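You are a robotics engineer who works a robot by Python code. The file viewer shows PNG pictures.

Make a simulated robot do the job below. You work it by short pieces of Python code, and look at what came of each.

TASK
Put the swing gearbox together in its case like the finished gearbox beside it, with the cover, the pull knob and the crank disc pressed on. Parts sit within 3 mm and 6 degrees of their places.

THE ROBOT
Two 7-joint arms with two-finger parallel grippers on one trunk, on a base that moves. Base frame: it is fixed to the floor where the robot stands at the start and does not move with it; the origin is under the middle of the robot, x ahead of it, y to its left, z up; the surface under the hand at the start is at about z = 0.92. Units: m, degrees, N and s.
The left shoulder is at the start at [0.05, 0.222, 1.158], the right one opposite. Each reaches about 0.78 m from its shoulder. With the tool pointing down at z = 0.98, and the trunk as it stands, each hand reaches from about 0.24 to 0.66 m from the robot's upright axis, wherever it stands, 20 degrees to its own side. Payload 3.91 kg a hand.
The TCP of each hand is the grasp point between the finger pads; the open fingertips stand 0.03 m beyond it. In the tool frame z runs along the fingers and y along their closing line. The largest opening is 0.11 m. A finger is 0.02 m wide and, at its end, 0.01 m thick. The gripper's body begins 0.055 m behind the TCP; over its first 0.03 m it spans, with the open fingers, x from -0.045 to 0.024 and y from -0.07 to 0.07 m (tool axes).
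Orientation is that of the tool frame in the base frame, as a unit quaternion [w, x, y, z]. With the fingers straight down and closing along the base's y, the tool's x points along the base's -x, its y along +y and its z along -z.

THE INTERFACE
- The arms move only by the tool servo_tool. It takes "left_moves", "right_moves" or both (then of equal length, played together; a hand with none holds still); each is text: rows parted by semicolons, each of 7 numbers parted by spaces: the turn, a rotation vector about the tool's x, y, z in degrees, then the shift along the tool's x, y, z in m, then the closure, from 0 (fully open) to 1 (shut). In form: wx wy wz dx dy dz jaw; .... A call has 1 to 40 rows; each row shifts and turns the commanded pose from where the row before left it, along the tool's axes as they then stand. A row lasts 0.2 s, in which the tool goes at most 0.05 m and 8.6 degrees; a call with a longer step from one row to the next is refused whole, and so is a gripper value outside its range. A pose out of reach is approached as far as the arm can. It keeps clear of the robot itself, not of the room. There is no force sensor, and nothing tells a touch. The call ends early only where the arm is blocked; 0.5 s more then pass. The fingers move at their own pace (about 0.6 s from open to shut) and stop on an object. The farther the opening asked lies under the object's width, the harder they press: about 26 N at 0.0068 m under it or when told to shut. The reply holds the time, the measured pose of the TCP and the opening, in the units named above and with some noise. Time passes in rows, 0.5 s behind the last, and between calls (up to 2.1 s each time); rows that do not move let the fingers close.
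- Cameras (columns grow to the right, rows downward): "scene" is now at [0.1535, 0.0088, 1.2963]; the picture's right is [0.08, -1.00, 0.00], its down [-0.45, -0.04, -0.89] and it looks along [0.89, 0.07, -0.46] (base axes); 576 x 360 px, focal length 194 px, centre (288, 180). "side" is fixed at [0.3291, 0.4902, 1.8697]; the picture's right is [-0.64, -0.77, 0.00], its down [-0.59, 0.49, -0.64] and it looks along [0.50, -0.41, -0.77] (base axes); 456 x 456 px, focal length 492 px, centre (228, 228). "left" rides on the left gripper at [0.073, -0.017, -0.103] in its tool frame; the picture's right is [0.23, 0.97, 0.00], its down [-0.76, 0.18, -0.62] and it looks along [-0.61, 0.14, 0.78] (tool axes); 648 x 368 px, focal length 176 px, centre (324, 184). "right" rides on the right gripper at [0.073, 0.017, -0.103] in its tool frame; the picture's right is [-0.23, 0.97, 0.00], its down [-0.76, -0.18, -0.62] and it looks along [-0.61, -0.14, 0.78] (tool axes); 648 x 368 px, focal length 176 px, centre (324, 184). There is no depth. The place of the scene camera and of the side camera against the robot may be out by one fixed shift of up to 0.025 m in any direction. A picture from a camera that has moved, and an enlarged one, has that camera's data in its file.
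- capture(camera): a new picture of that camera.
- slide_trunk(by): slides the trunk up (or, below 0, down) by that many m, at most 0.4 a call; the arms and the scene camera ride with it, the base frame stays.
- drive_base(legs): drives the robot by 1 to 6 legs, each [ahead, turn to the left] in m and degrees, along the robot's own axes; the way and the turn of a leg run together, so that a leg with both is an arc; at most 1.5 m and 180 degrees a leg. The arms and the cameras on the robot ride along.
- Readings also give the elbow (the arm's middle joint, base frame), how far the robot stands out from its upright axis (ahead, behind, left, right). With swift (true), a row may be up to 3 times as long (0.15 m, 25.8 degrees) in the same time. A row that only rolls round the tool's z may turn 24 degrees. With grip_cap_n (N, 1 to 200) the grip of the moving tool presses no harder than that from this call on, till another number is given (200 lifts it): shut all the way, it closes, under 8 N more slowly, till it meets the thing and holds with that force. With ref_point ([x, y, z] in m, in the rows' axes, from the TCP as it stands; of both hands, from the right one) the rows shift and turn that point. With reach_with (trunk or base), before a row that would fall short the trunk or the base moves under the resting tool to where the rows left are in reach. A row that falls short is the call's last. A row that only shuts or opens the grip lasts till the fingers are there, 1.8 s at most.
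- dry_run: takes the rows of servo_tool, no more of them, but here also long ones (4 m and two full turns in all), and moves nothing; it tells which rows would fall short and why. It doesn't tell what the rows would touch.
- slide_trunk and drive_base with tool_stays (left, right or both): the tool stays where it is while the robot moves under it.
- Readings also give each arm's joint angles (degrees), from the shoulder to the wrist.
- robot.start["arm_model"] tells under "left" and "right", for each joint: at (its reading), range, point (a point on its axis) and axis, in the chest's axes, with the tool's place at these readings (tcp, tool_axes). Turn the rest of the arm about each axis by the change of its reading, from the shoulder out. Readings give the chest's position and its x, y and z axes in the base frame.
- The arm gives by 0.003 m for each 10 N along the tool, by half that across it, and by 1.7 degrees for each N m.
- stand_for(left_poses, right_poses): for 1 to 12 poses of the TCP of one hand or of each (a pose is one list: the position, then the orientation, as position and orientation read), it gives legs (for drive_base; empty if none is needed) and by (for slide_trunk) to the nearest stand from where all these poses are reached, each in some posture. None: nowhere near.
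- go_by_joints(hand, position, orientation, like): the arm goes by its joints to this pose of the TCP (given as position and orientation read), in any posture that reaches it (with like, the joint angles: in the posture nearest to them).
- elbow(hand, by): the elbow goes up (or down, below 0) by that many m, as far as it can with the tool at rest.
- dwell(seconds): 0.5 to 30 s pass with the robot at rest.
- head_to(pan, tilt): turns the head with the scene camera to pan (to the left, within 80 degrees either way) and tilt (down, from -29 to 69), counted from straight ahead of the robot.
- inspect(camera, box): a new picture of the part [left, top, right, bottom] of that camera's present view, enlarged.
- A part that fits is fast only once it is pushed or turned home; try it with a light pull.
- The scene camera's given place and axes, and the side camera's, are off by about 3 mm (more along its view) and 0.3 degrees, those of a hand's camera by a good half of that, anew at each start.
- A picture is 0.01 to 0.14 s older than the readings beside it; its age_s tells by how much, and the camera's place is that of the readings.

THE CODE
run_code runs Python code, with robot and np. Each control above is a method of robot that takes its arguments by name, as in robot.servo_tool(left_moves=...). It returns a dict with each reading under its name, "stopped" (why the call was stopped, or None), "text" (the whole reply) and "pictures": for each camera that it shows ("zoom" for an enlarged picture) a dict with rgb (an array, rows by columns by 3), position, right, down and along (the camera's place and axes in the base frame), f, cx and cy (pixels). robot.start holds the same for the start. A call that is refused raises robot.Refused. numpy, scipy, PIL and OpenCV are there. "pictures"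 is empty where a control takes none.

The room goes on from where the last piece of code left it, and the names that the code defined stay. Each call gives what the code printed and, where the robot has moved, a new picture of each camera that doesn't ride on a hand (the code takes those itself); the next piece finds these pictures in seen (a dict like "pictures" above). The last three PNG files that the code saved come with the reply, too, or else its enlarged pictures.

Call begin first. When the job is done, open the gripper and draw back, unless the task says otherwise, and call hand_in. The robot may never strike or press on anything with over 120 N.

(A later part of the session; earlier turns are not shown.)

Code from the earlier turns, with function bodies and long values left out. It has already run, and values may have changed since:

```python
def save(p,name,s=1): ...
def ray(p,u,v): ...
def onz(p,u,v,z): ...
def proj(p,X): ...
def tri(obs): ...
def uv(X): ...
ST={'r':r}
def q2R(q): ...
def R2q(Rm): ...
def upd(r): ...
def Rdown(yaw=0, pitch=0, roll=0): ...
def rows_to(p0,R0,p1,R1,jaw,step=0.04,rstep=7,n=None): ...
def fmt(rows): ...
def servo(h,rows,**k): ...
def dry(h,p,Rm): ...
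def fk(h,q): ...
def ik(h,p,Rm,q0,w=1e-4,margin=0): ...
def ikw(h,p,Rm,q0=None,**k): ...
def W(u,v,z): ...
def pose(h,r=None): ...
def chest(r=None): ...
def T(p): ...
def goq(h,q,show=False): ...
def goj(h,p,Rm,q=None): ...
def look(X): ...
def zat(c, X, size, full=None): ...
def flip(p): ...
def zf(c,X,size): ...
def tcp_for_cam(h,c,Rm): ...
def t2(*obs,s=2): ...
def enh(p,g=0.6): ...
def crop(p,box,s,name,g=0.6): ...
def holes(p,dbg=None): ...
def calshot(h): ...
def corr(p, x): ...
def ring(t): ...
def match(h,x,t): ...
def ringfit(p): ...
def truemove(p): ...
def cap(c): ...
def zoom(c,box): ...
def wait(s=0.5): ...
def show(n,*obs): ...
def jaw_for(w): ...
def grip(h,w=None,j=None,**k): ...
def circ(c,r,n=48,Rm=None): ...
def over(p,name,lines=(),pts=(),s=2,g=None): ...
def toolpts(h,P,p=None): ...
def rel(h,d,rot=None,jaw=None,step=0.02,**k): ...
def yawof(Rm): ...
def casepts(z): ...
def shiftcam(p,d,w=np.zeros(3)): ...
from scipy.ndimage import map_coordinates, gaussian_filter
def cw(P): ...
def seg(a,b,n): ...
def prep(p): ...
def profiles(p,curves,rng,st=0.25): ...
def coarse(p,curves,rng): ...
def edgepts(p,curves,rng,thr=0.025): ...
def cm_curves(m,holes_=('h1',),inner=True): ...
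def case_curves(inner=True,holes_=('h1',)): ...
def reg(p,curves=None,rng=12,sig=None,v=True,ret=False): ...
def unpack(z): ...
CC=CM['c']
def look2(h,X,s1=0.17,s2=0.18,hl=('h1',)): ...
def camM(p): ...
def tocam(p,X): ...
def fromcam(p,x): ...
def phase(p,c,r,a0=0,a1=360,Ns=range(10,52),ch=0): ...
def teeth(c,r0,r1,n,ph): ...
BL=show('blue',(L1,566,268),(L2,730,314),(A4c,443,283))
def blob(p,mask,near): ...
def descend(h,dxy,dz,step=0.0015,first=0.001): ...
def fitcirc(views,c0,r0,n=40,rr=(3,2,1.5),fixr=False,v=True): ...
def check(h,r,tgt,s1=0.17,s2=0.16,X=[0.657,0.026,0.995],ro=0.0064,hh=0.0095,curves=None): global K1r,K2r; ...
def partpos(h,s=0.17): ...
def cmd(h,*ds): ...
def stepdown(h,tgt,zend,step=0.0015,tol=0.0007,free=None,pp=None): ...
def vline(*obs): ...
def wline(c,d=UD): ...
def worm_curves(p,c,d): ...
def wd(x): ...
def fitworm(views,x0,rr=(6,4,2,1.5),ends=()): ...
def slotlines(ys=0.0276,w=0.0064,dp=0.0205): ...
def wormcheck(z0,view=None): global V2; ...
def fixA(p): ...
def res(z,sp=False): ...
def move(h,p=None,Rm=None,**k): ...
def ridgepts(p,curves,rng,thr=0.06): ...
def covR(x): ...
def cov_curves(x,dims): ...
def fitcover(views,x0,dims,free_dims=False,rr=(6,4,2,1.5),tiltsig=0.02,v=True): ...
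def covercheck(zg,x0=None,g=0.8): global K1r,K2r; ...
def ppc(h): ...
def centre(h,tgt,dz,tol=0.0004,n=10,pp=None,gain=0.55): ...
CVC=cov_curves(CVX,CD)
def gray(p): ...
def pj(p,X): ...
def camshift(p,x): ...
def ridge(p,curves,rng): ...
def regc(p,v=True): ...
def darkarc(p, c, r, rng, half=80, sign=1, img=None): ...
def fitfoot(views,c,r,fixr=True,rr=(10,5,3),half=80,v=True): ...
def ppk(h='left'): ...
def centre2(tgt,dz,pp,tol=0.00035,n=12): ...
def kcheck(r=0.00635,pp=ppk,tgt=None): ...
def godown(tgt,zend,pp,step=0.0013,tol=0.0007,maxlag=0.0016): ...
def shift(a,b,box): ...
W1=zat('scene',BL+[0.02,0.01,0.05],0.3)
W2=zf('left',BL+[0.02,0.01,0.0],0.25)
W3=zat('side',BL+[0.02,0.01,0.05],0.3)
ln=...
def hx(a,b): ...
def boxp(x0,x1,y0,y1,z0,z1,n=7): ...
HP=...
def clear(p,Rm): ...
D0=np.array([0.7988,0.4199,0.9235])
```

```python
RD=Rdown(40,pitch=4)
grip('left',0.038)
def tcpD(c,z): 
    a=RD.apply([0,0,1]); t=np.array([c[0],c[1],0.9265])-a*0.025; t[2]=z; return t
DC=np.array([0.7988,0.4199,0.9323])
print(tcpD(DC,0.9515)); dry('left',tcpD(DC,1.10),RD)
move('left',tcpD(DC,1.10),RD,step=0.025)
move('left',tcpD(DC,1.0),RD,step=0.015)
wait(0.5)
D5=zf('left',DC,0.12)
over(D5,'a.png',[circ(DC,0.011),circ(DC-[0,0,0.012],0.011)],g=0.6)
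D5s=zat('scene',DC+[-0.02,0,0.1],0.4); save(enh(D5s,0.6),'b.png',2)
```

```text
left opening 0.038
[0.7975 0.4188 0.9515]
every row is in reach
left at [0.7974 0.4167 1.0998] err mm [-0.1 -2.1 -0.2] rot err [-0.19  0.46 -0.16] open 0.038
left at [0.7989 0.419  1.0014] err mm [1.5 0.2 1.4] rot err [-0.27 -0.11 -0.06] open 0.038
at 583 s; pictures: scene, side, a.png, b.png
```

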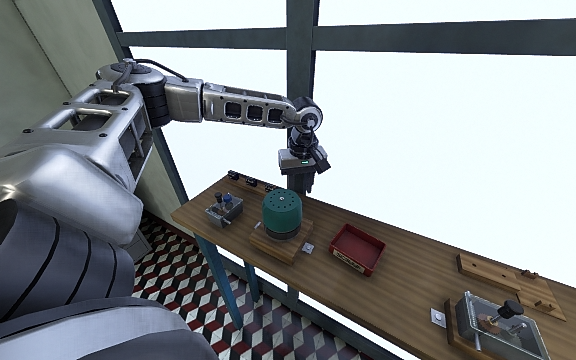

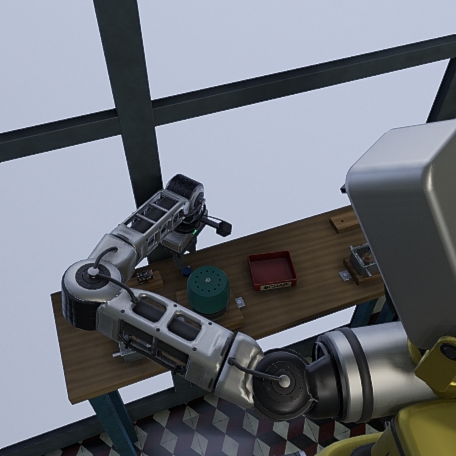

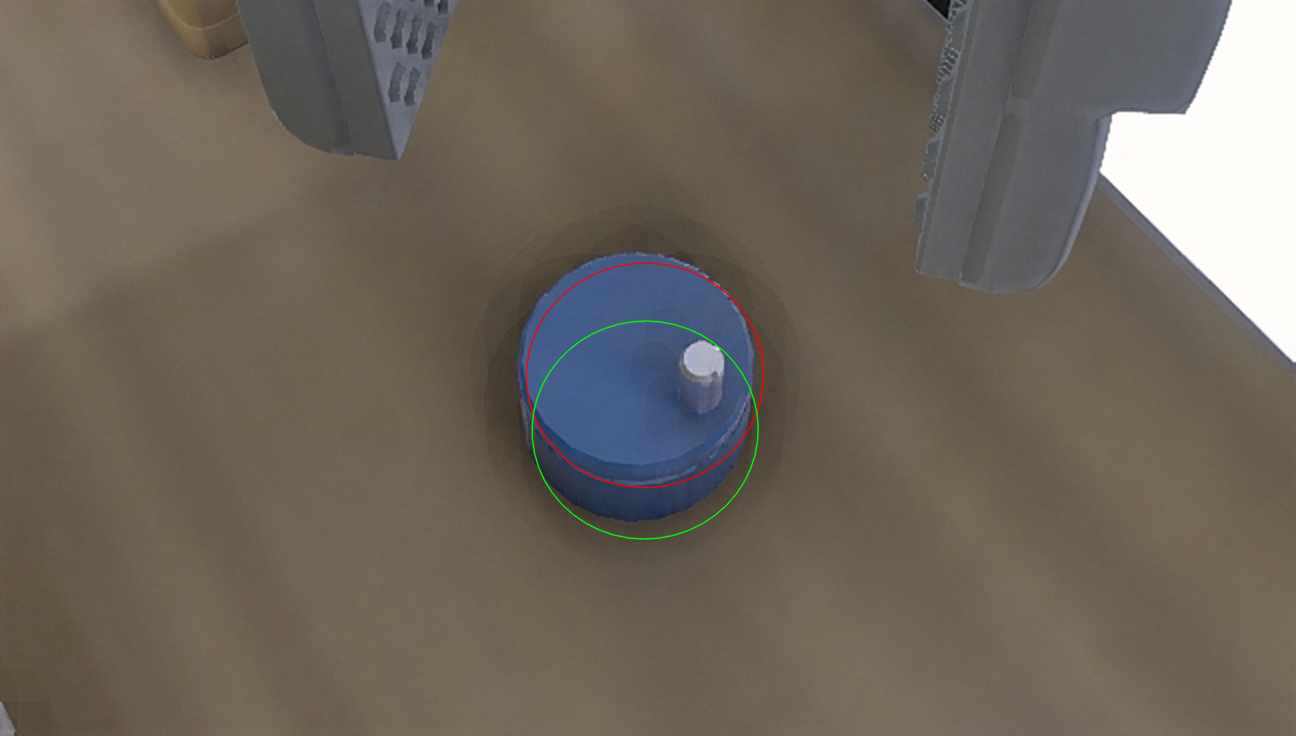

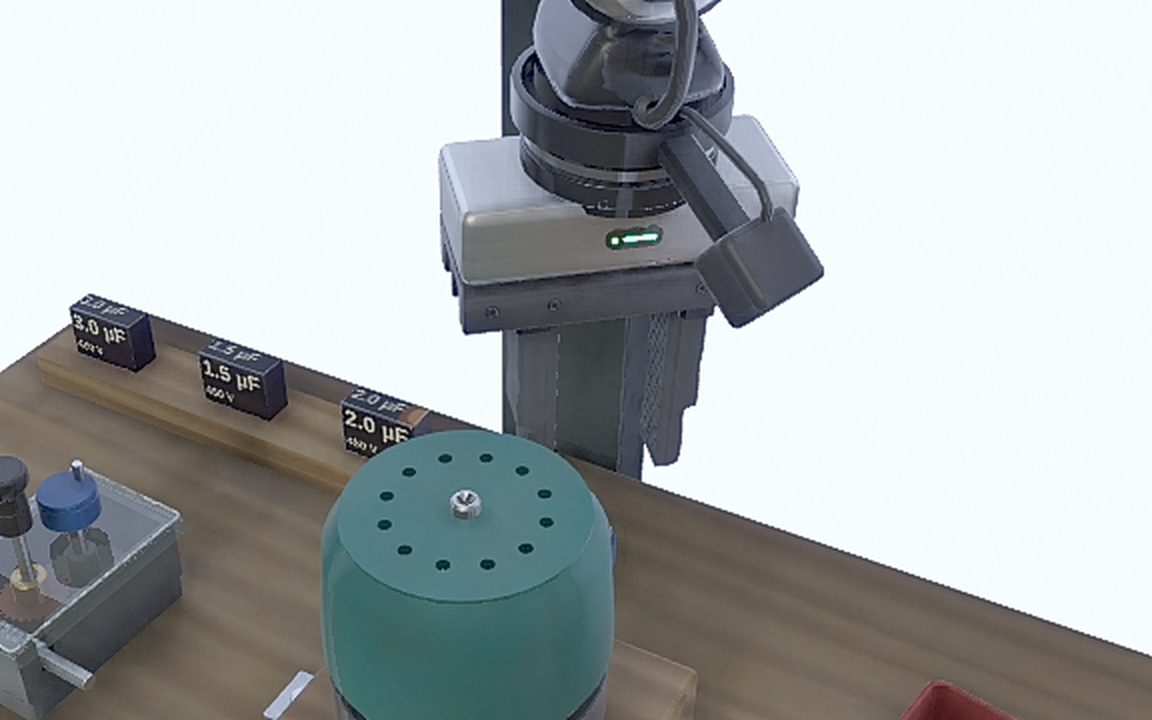

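```python
DC=onz(D5,636/2,361/2,0.9323); print(DC, onz(D5,703/2,358/2,0.9395))
DC=DC+RD.apply([0,0.0005,0])
move('left',tcpD(DC,0.968),RD,step=0.01)
move('left',tcpD(DC,0.9522),RD,step=0.005)
wait(0.5)
D6=zf('left',DC,0.12); tp,Rm=pose('left'); print(tp)
over(D6,'a.png',[circ(DC,0.011),circ(DC-[0,0,0.012],0.011),np.array([tp,tp+Rm.apply([0,0,0.03])])],g=0.6)
D5s=zat('side',DC+[-0.02,0,0.08],0.3); save(enh(D5s,0.6),'b.png',2)
```

```text
[0.7987 0.4212 0.9323] [0.8016 0.415  0.9395]
left at [0.7987 0.42   0.966 ] err mm [ 1.7 -0.4 -2. ] rot err [ 0.18  0.27 -0.04] open 0.038
left at [0.7948 0.4233 0.9527] err mm [-2.3  2.8  0.5] rot err [-0.26 -0.11 -0.17] open 0.038
[0.7948 0.4235 0.9527]
at 586 s; pictures: scene, side, a.png, b.png
```

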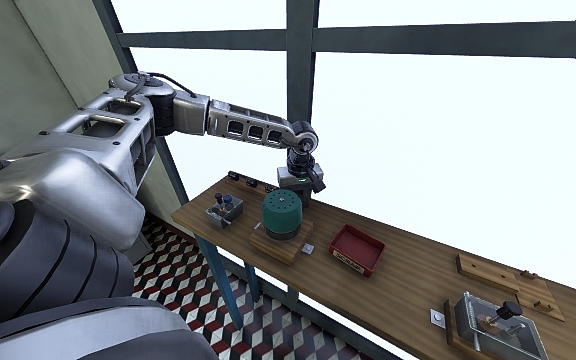

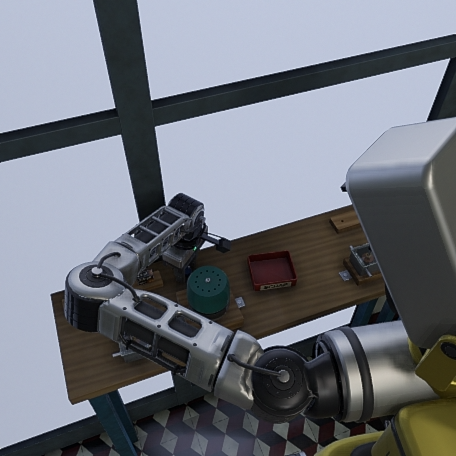

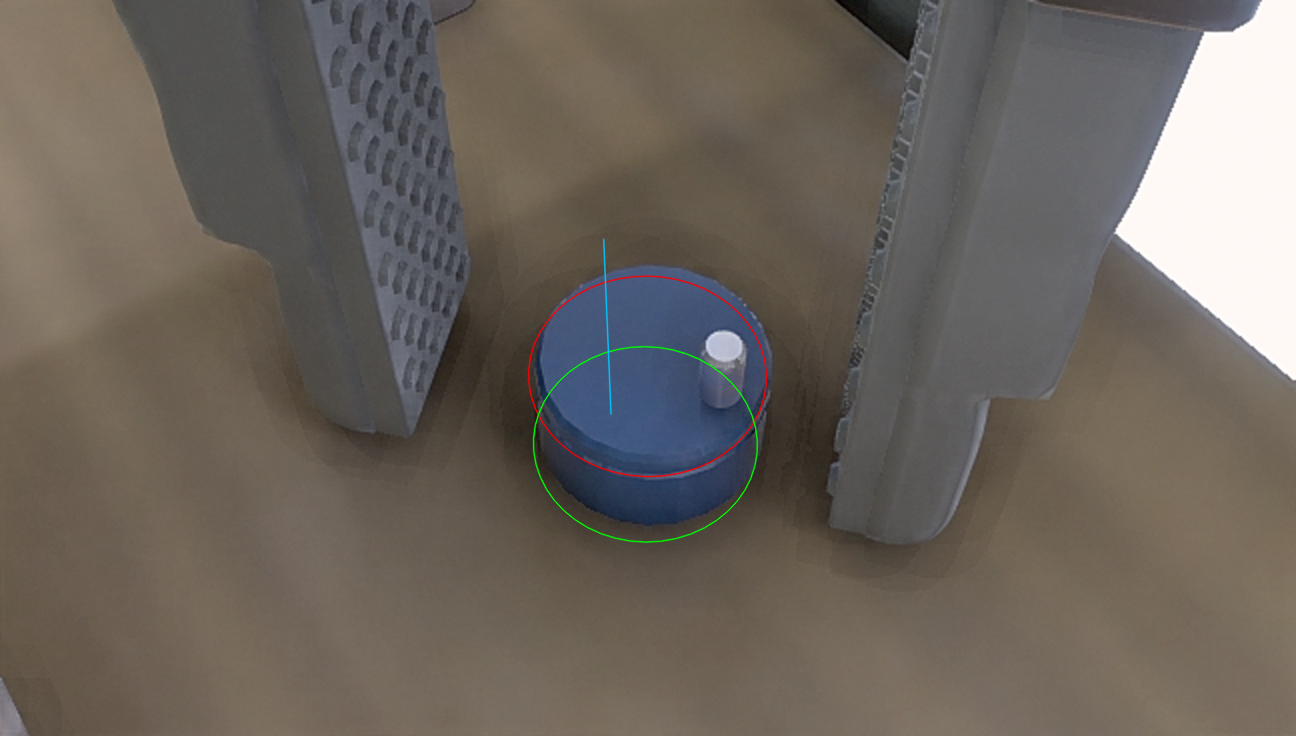

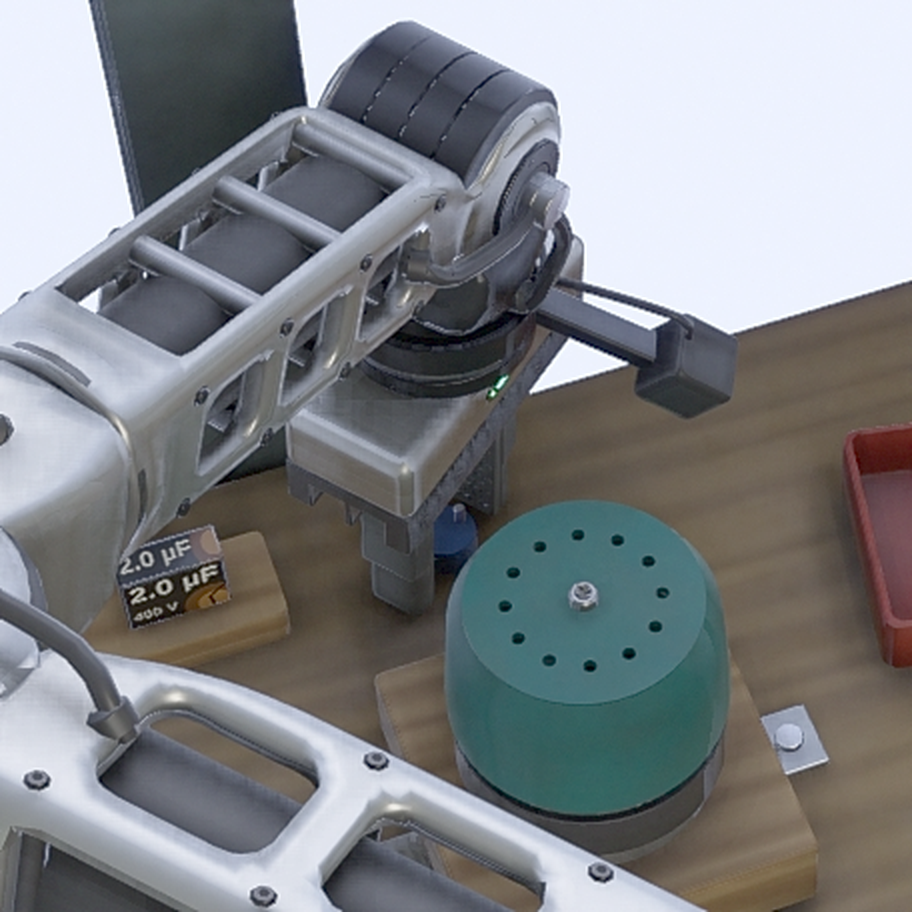

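```python
DC=onz(D6,654/2,363/2,0.9323); print(DC)
for i in range(5):
    e=tcpD(DC,0.9520)-pose('left')[0]; print(np.round(e*1000,1))
    if np.linalg.norm(e)<0.001: break
    cmd('left',0.6*e)
grip('left',j=1.0,grip_cap_n=5); wait(0.5)
grip('left',j=1.0,grip_cap_n=200); wait(0.5)
tpg,Rg=pose('left'); print(tpg)
D7=zf('left',DC,0.12); save(enh(D7,0.6),'a.png',2)
cmd('left',*[np.array([0,0,0.008])]*3)
cmd('left',*[np.array([0,0,0.02])]*7)
print(pose('left')[0],ST['r']['left_opening'])
D8=zf('left',pose('left')[0]-[0,0,0.02],0.12); save(enh(D8,0.6),'b.png',2)
```

```text
[0.7994 0.4219 0.9323]
[ 3.3 -2.7 -0.7]
[ 0.7  1.2 -0.8]
[-0.5 -0.5 -0.2]
left opening 0.0215
left opening 0.0212
[0.7986 0.4214 0.9523]
[0.7982 0.4207 1.1163] 0.0208
at 593 s; pictures: scene, side, a.png, b.png
```

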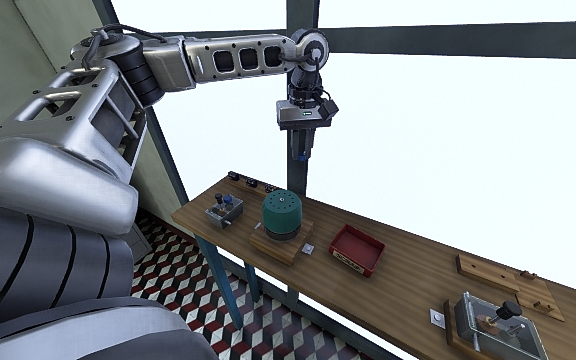

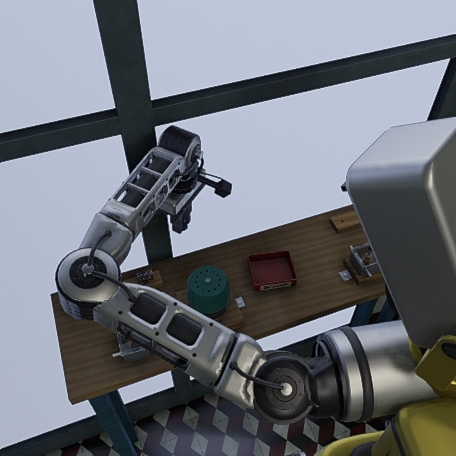

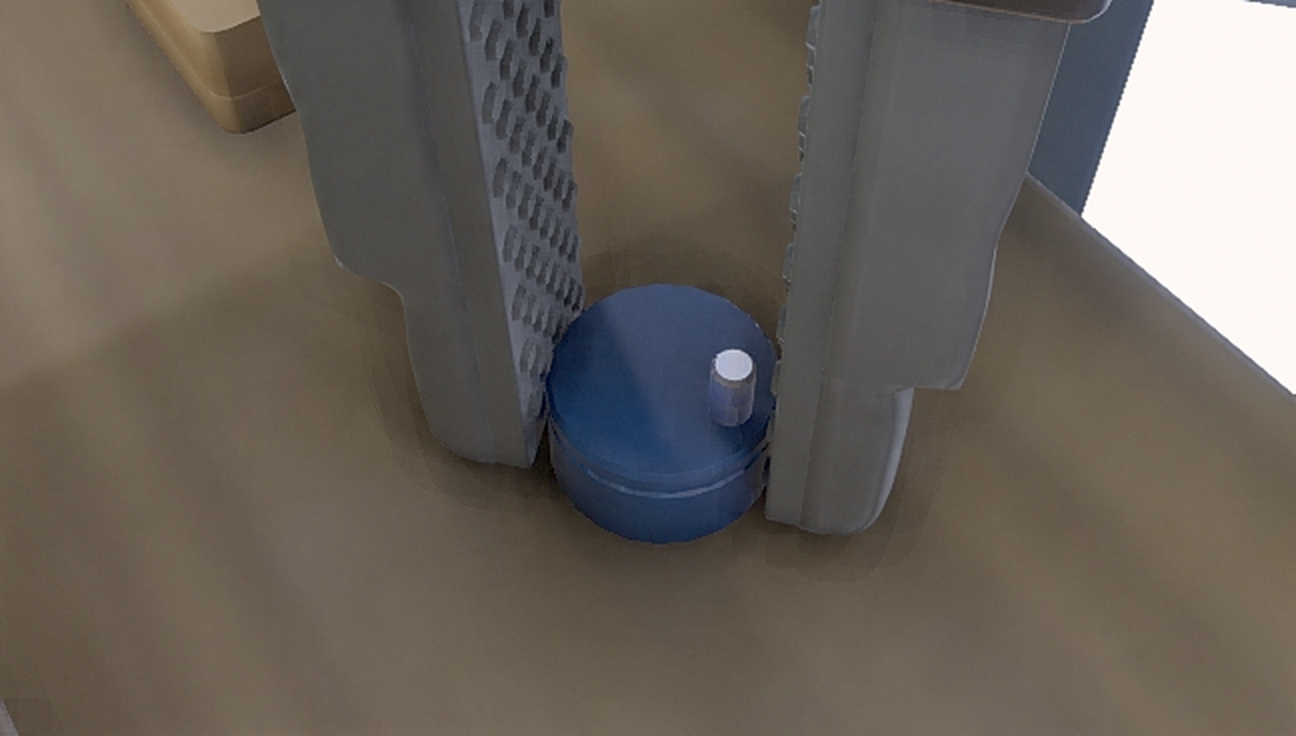

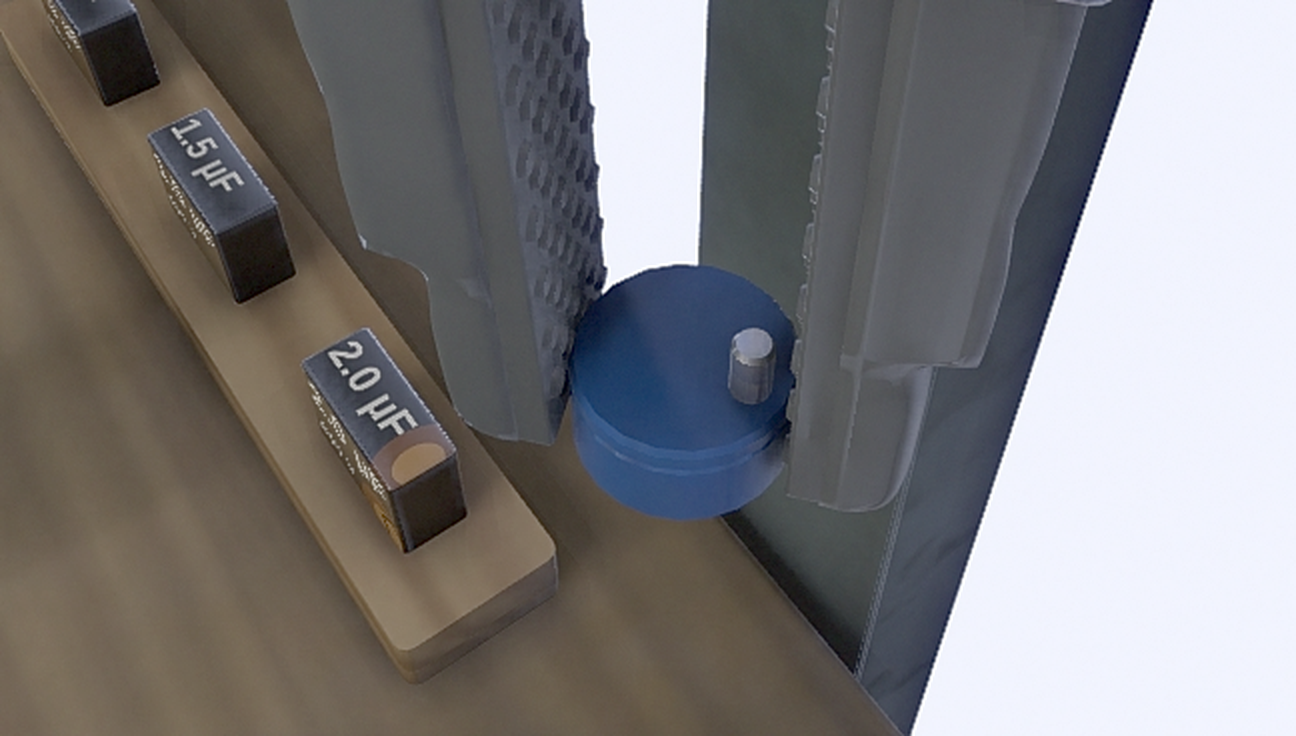

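```python
RD2=Rdown(17,pitch=4)
move('left',np.array([0.75,0.30,1.115]),RD,step=0.03)
move('left',np.array([0.645,0.185,1.08]),RD2,step=0.03)
look(np.array([0.65,0.10,0.97]))
move('left',np.array([0.645,0.185,0.962]),RD2,step=0.02)
wait(0.5)
zc=pose('left')[0][2]; print(pose('left')[0])
for i in range(9):
    cmd('left',np.array([0,0,-0.0015])); zc-=0.0015
    p=pose('left')[0]; print(np.round(p,4),round((p[2]-zc)*1000,1))
    if p[2]<0.9526 or (p[2]-zc>0.0016 and p[2]<0.955): break
E5=zf('left',np.array([0.646,0.185,0.93]),0.12); save(enh(E5,0.6),'a.png',2)
E6=zat('scene',np.array([0.646,0.185,0.93]),0.12); save(enh(E6,0.6),'b.png',2)
```

```text
left at [0.7501 0.2977 1.1135] err mm [ 0.1 -2.3 -1.5] rot err [-0.11 -0.15 -0.17] open 0.0208
left at [0.6453 0.1873 1.0797] err mm [ 0.3  2.3 -0.3] rot err [0.55 0.28 0.37] open 0.0208
left at [0.6447 0.1839 0.9617] err mm [-0.3 -1.1 -0.3] rot err [-0.05 -0.03 -0.11] open 0.0208
[0.6447 0.1839 0.9618]
[0.6458 0.1845 0.9607] 0.4
[0.6469 0.1839 0.9584] -0.4
[0.6466 0.1837 0.957 ] -0.3
[0.6452 0.1845 0.9556] -0.2
[0.6449 0.1828 0.9536] -0.7
[0.6445 0.1842 0.9529] 0.1
[0.6435 0.1825 0.9523] 1.0
at 603 s; pictures: scene, side, a.png, b.png
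```

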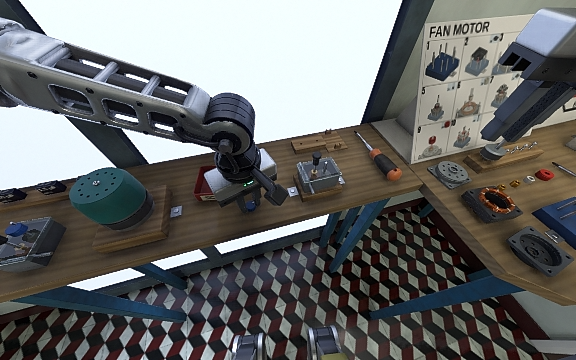

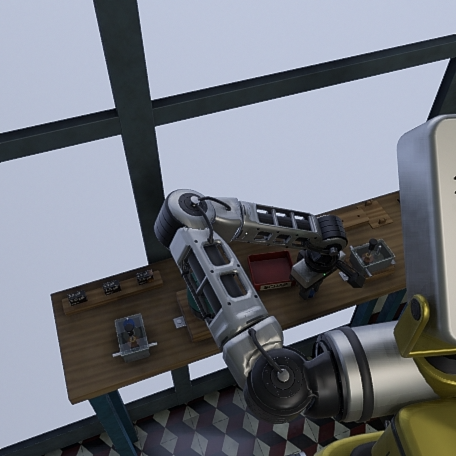

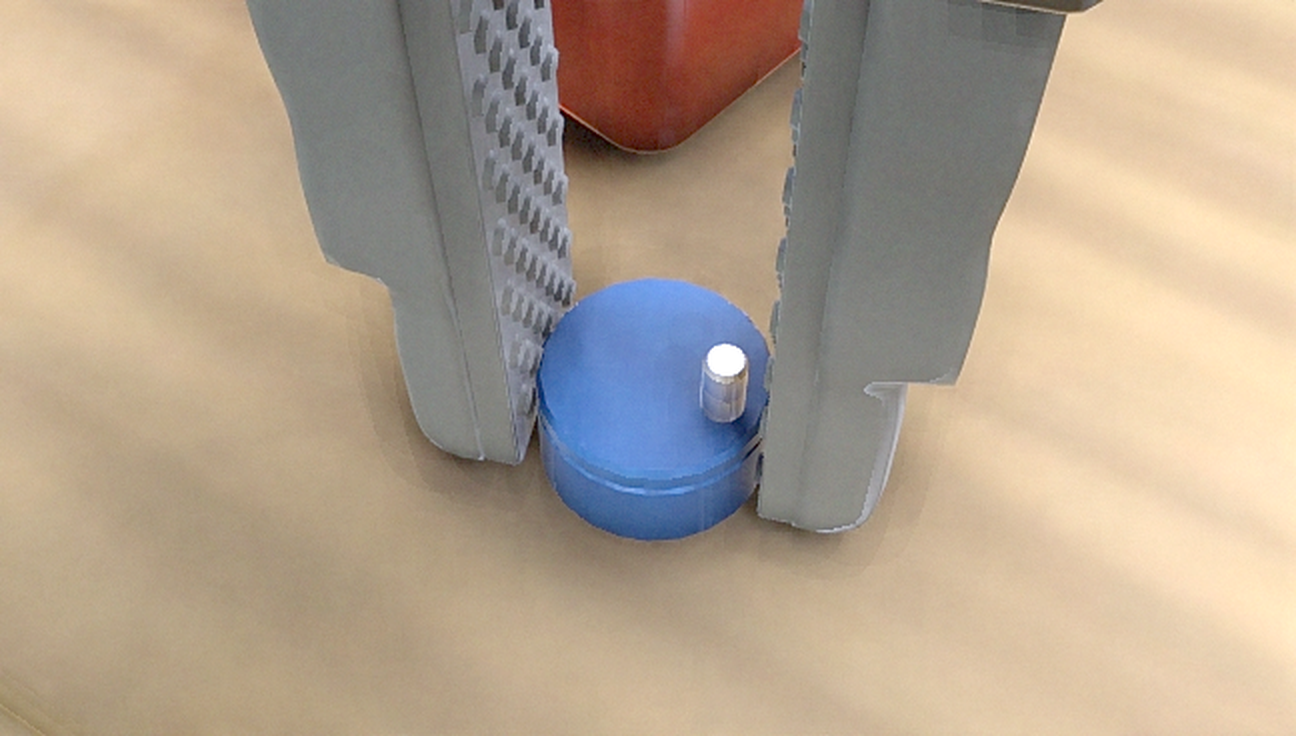

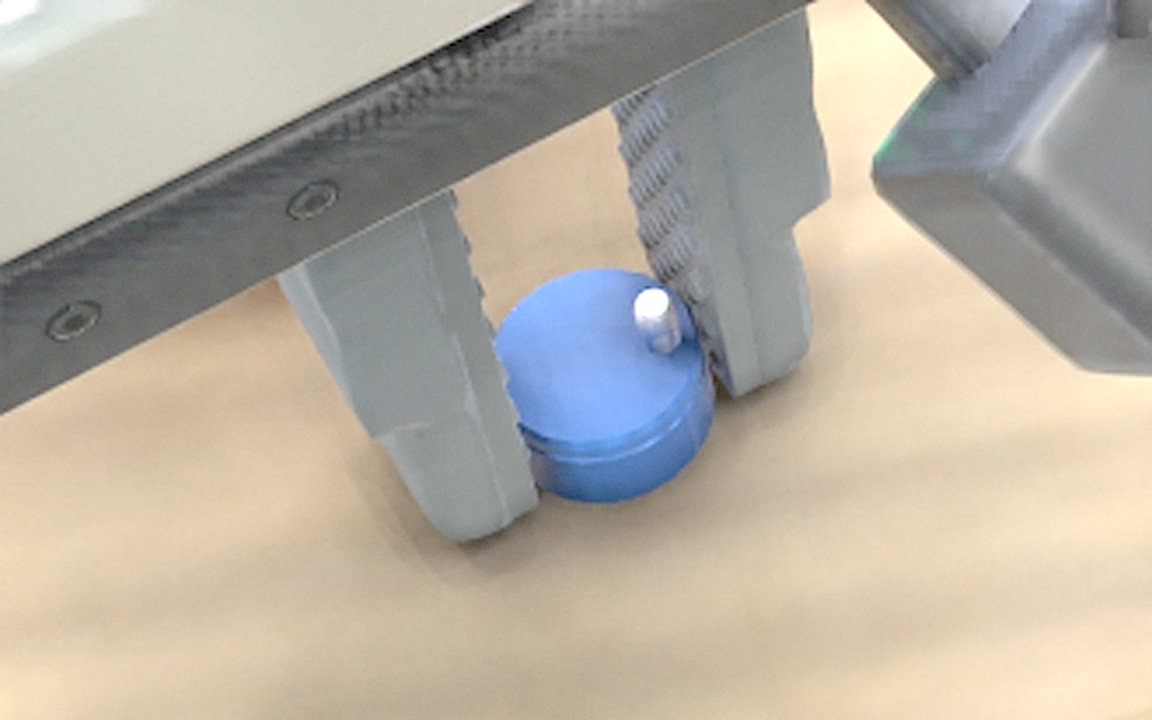

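```python
grip('left',0.036)
cmd('left',*[np.array([0,0,0.01])]*4)
DC=np.array([0.6455,0.183,0.9323])
F5=zf('left',DC,0.11)
F6=zat('scene',DC,0.12)
move('left',np.array([0.6455,0.183,0.99]),Rdown(90),step=0.02)
wait(0.5)
F7=zf('left',DC,0.11)
save(enh(F5,0.7),'a.png',2); save(enh(F7,0.7),'b.png',2); save(enh(F6,0.7),'c.png',2)
```

```text
left opening 0.0359
left at [0.6458 0.1837 0.9909] err mm [0.3 0.7 0.9] rot err [ 0.12 -0.23 -0.3 ] open 0.0359
at 608 s; pictures: scene, side, a.png, b.png, c.png
```

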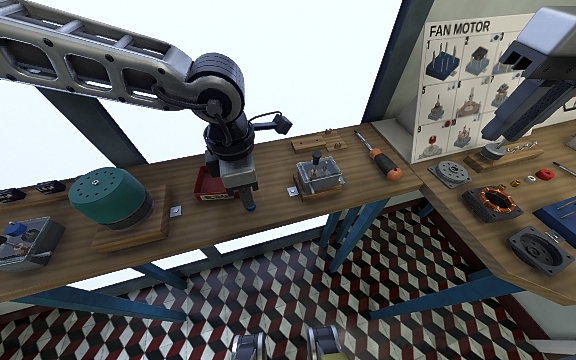

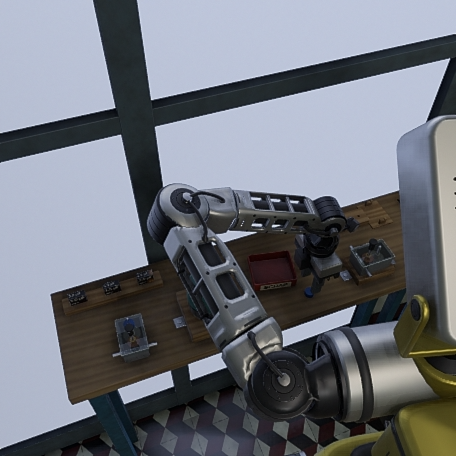

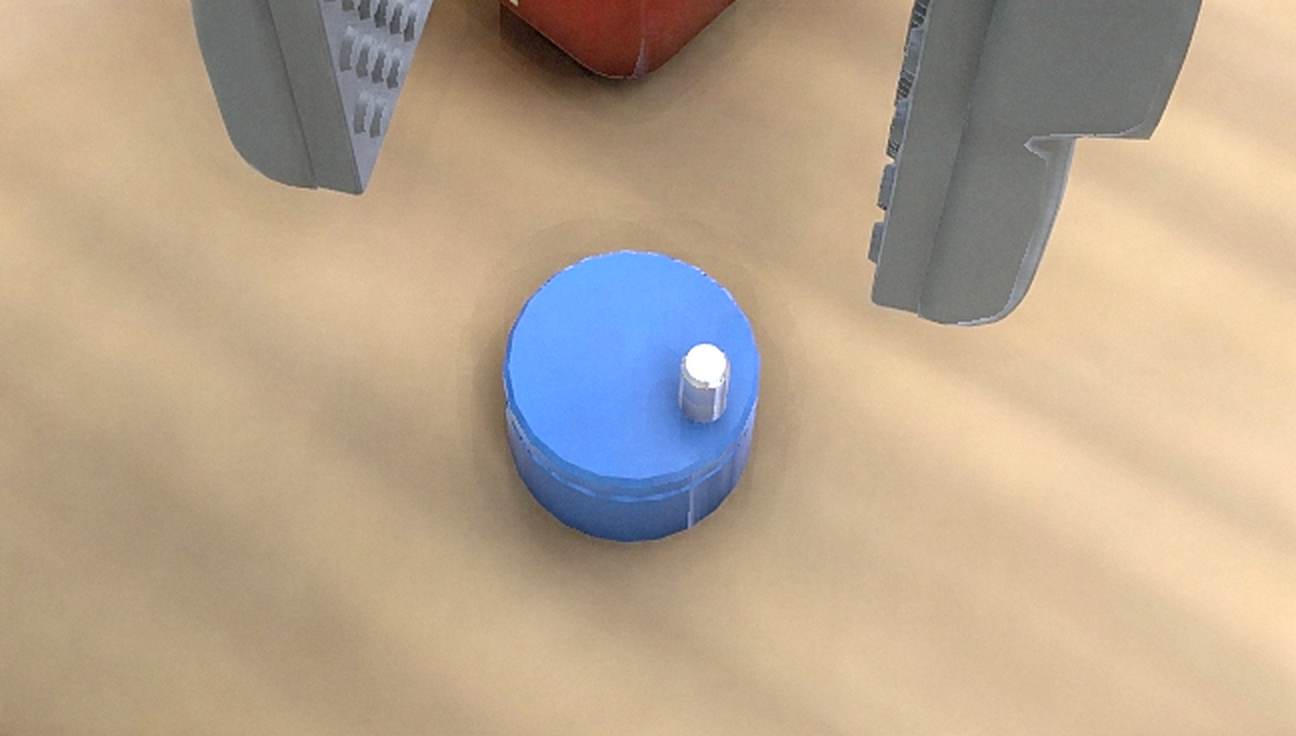

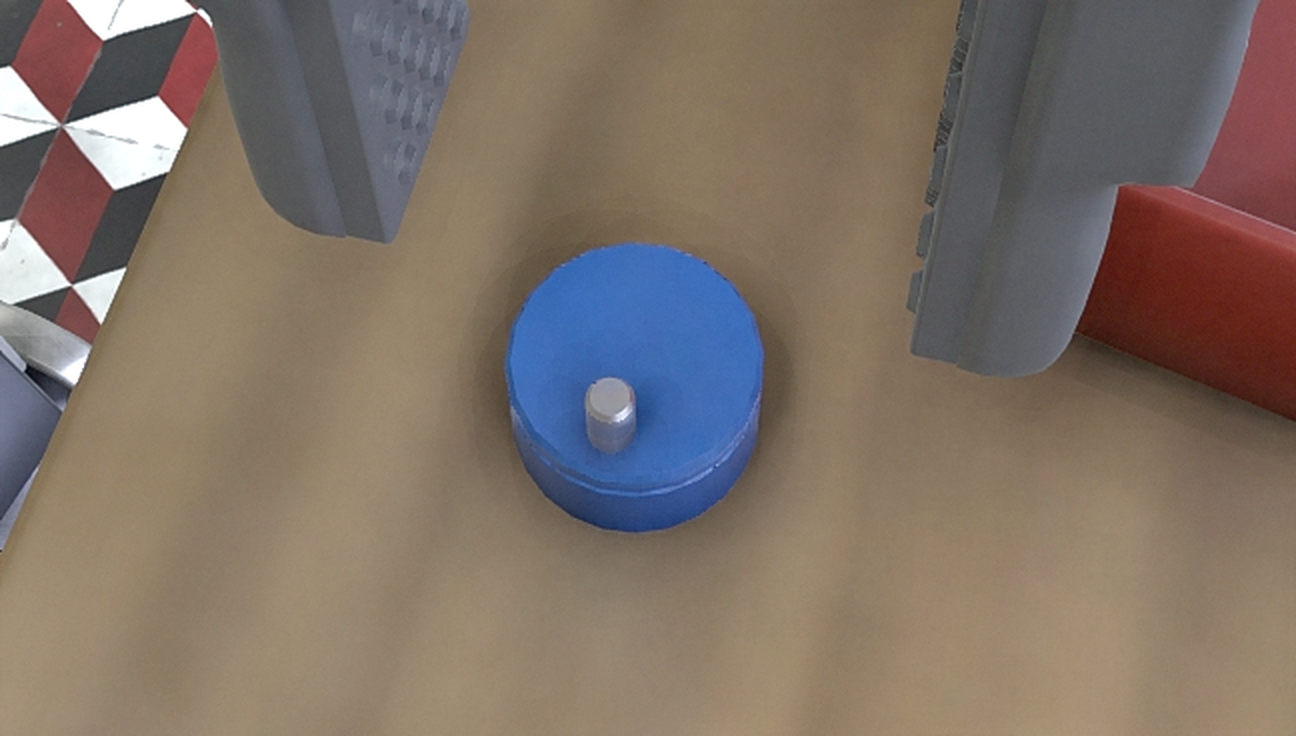

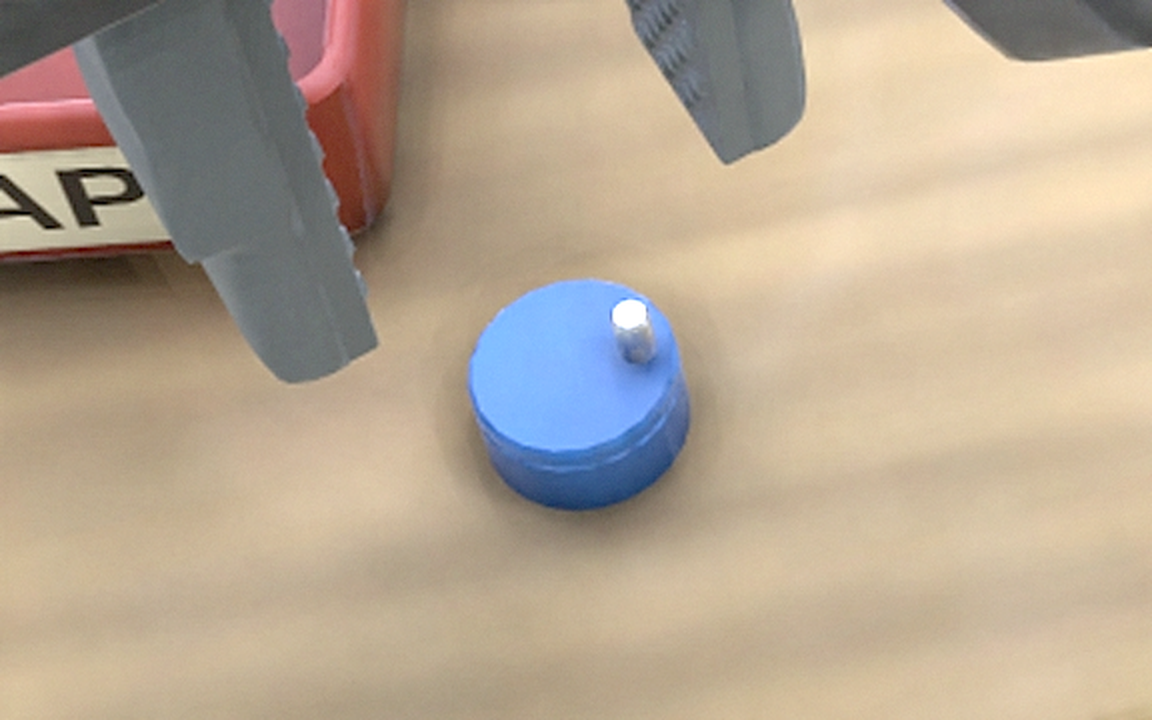

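```python
c,_e=t2((F5,631,364),(F7,635,360),(F6,575,365)); pn,_e2=t2((F5,706,362),(F7,610,397),(F6,630,316))
print(c,_e,pn,_e2,(pn-c)*1000,np.degrees(np.arctan2(*(pn-c)[1::-1])))
for p,a,b in ((F5,(631,364),(706,362)),(F7,(635,360),(610,397)),(F6,(575,365),(630,316))):
    A=onz(p,a[0]/2,a[1]/2,0.9323);B=onz(p,b[0]/2,b[1]/2,0.9323+pn[2]-c[2]); print(A,(B-A)*1000,np.degrees(np.arctan2(*(B-A)[1::-1])))
print(onz(F7,506/2,365/2,0.9313)-onz(F7,764/2,365/2,0.9313))
```

```text
[0.6446 0.1836 0.9334] [[np.float64(6.4), np.float64(3.2)], [np.float64(-0.6), np.float64(-2.4)], [np.float64(-4.6), np.float64(0.4)]] [0.6443 0.1768 0.9407] [[np.float64(3.2), np.float64(5.4)], [np.float64(-0.0), np.float64(-0.8)], [np.float64(-4.4), np.float64(-1.8)]] [-0.3131 -6.7955  7.3299] -92.63794335438352
[0.6451 0.1844 0.9323] [-0.0004 -6.9963  7.3299] -90.00355184421964
[0.6445 0.1838 0.9323] [-0.3998 -6.6936  7.3299] -93.41779380833042
[0.6452 0.1832 0.9323] [-0.5649 -6.7458  7.3299] -94.78690301571348
[-0.0215 -0.0046  0.    ]
at 608 s; pictures: none, as the robot has not moved
```

```python
DC=np.array([0.6448,0.1838,0.9323])
move('left',np.array([DC[0],DC[1],0.966]),Rdown(88),step=0.01)
def settle(t,tol=0.0008,n=6):
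    for i in range(n):
        e=t-pose('left')[0]
        if np.linalg.norm(e)<tol: break
        k=int(np.ceil(np.linalg.norm(e)/0.005)); g=0.6 if k==1 else 0.9
        cmd('left',*[g*e/k]*k)
    print('settled',np.round((pose('left')[0]-t)*1000,1))
settle(np.array([DC[0],DC[1],0.9523]))
G5=zf('left',DC,0.11); tp,Rm=pose('left')
over(G5,'a.png',[circ(DC,0.011),circ(DC-[0,0,0.012],0.011),np.array([tp,tp+Rm.apply([0,0,0.03])])],g=0.6)
grip('left',j=1.0,grip_cap_n=5); wait(0.5)
grip('left',j=1.0,grip_cap_n=200); wait(0.5)
G6=zf('left',DC,0.11); tpg,Rg=pose('left'); print(tpg,yawof(Rg) if 'yawof' in globals() else '')
save(enh(G6,0.6),'b.png',2)
cmd('left',*[np.array([0,0,0.008])]*3)
G7=zf('left',DC+[0,0,0.024],0.11); save(enh(G7,0.6),'c.png',2)
```

```text
left at [0.6445 0.1842 0.9655] err mm [-0.3  0.4 -0.5] rot err [-0.18  0.14  0.3 ] open 0.0359
settled [ 1.4 -0.3 -0.2]
left opening 0.0215
left opening 0.0208
[0.6461 0.1836 0.9522] 88.39043755363161
at 617 s; pictures: scene, side, a.png, b.png, c.png
```

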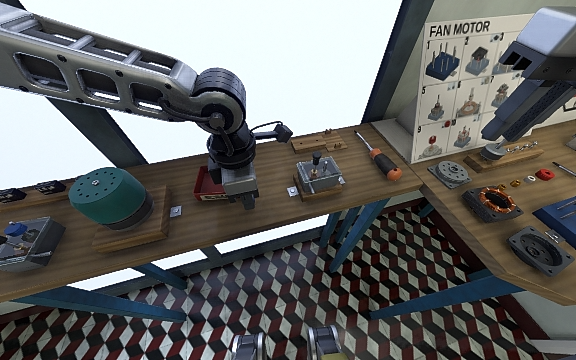

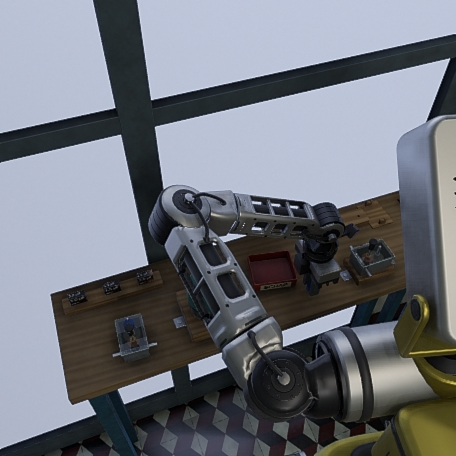

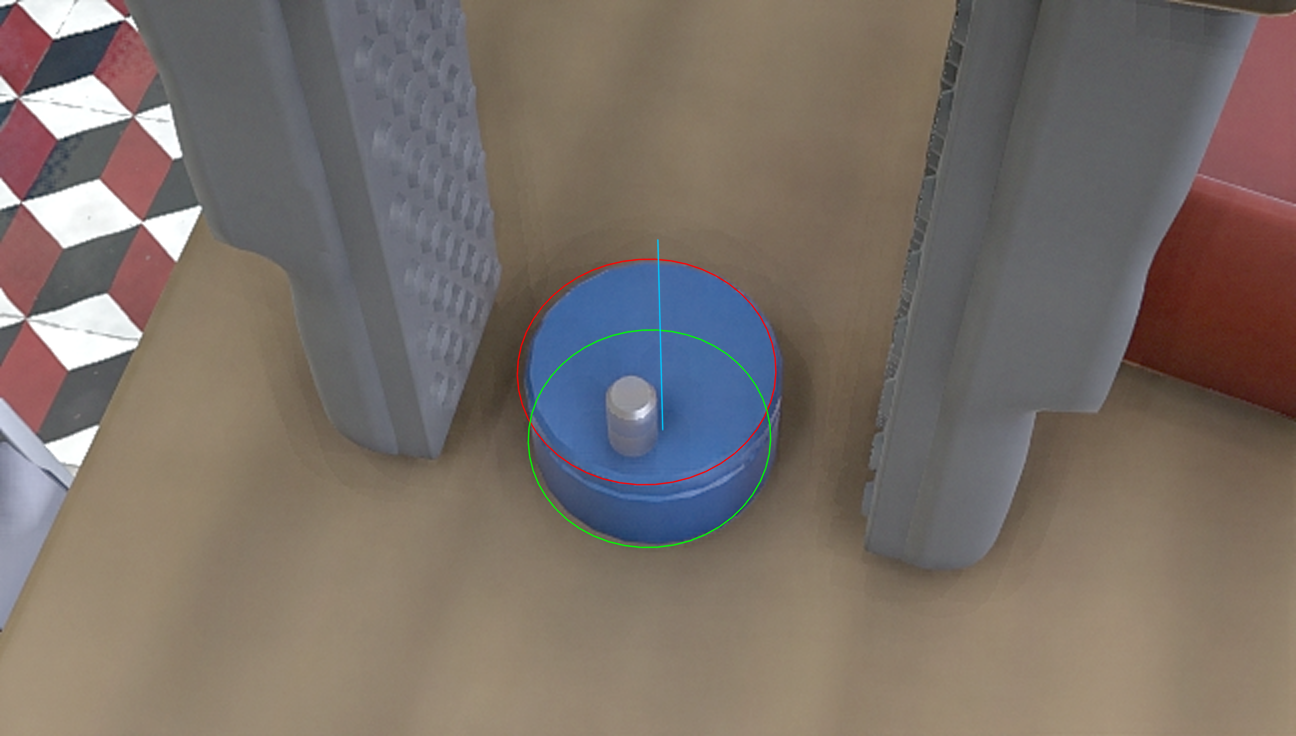

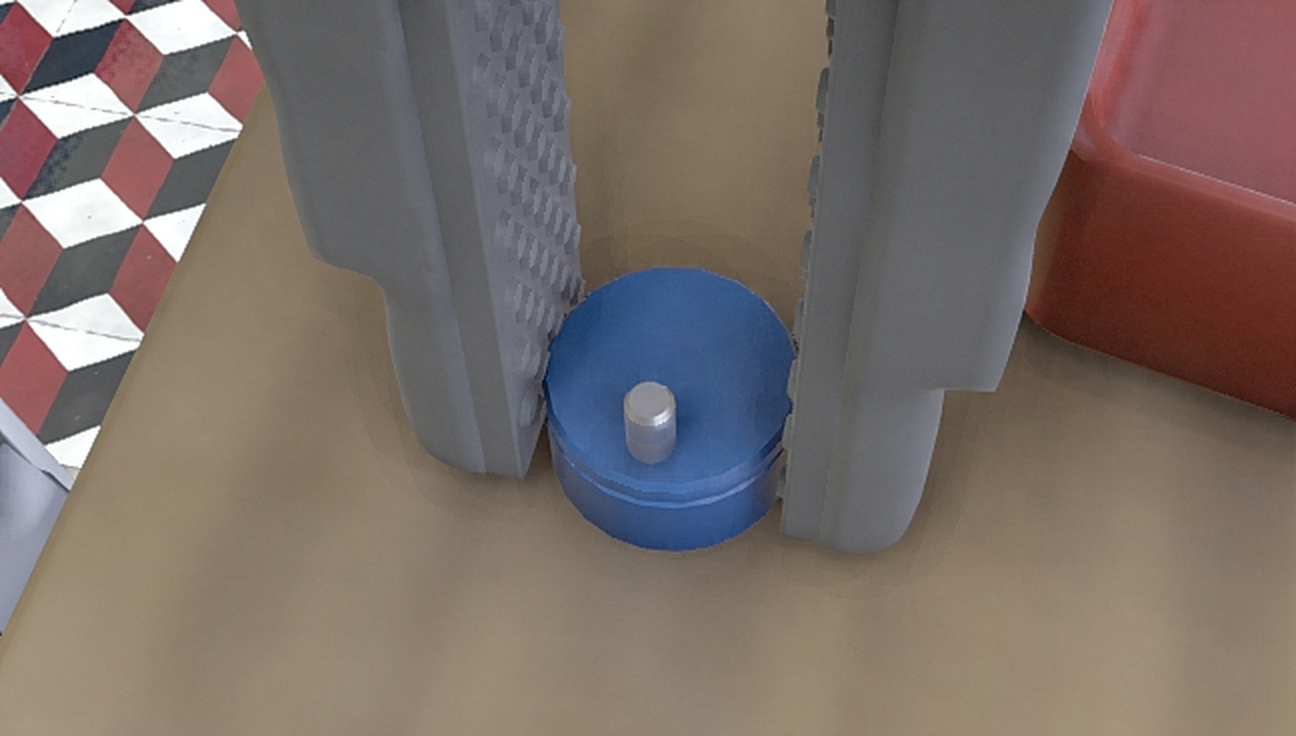

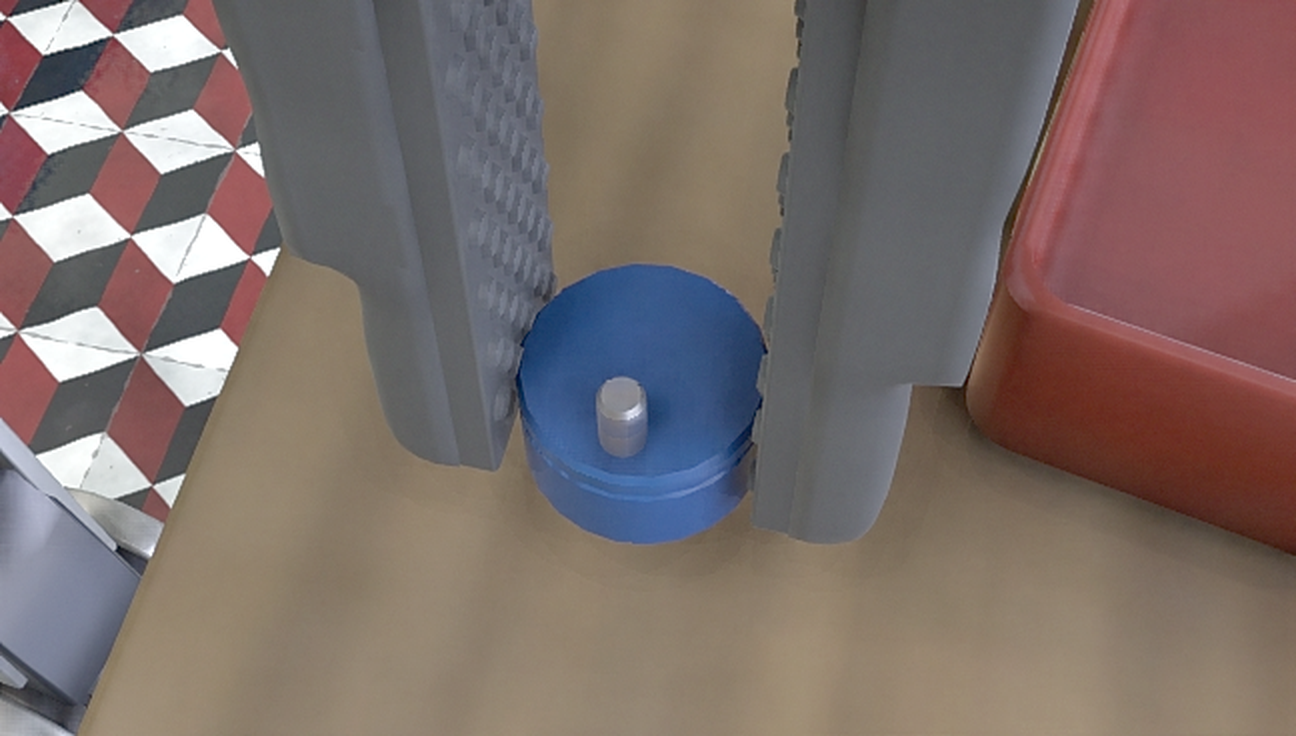

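```python
move('left',np.array([0.646,0.183,1.10]),Rdown(88),step=0.03)
move('left',np.array([0.6566,0.008,1.095]),Rdown(0),step=0.03)
look(CC+[0,0,0.02])
move('left',np.array([0.6566,-0.002,1.072]),Rdown(0),step=0.01)
wait(0.5)
def blue(p):
    a=p['rgb'].astype(np.float32)+6
    return gaussian_filter(np.log(a[...,2]/a[...,0]),0.7)
tp=pose('left')[0]
A=regc(zf('left',np.array([0.657,0.02,1.005]),0.19)); B=regc(zat('scene',np.array([0.657,0.02,1.01]),0.17))
Q1=camshift(zf('left',tp-[0,0,0.028],0.08),A['dx']); Q2=camshift(zat('scene',tp-[0,0,0.028],0.08),B['dx'])
over(Q1,'a.png',[circ(tp-[0.001,0.0005,0.033],0.011)],g=0.7); over(Q2,'b.png',[circ(tp-[0.001,0.0005,0.033],0.011)],g=0.7); over(A,'c.png',CVC,g=0.7)
```

```text
left at [0.6494 0.183  1.0997] err mm [ 3.4  0.  -0.3] rot err [ 0.3   0.21 -0.28] open 0.0208
left at [0.6539 0.008  1.0949] err mm [-2.7 -0.  -0.1] rot err [-0.06 -0.36  0.08] open 0.0208
left at [ 0.6569 -0.0014  1.073 ] err mm [0.3 0.6 1. ] rot err [-0.19  0.43  0.08] open 0.0208
regc left [-0.9  0.2 -2.8] [0.28] inl 116 / 116 med 0.1
regc scene [ 0.8 -1.4 -3.5] [-0.06] inl 120 / 152 med 0.17
at 624 s; pictures: scene, side, a.png, b.png, c.png
```

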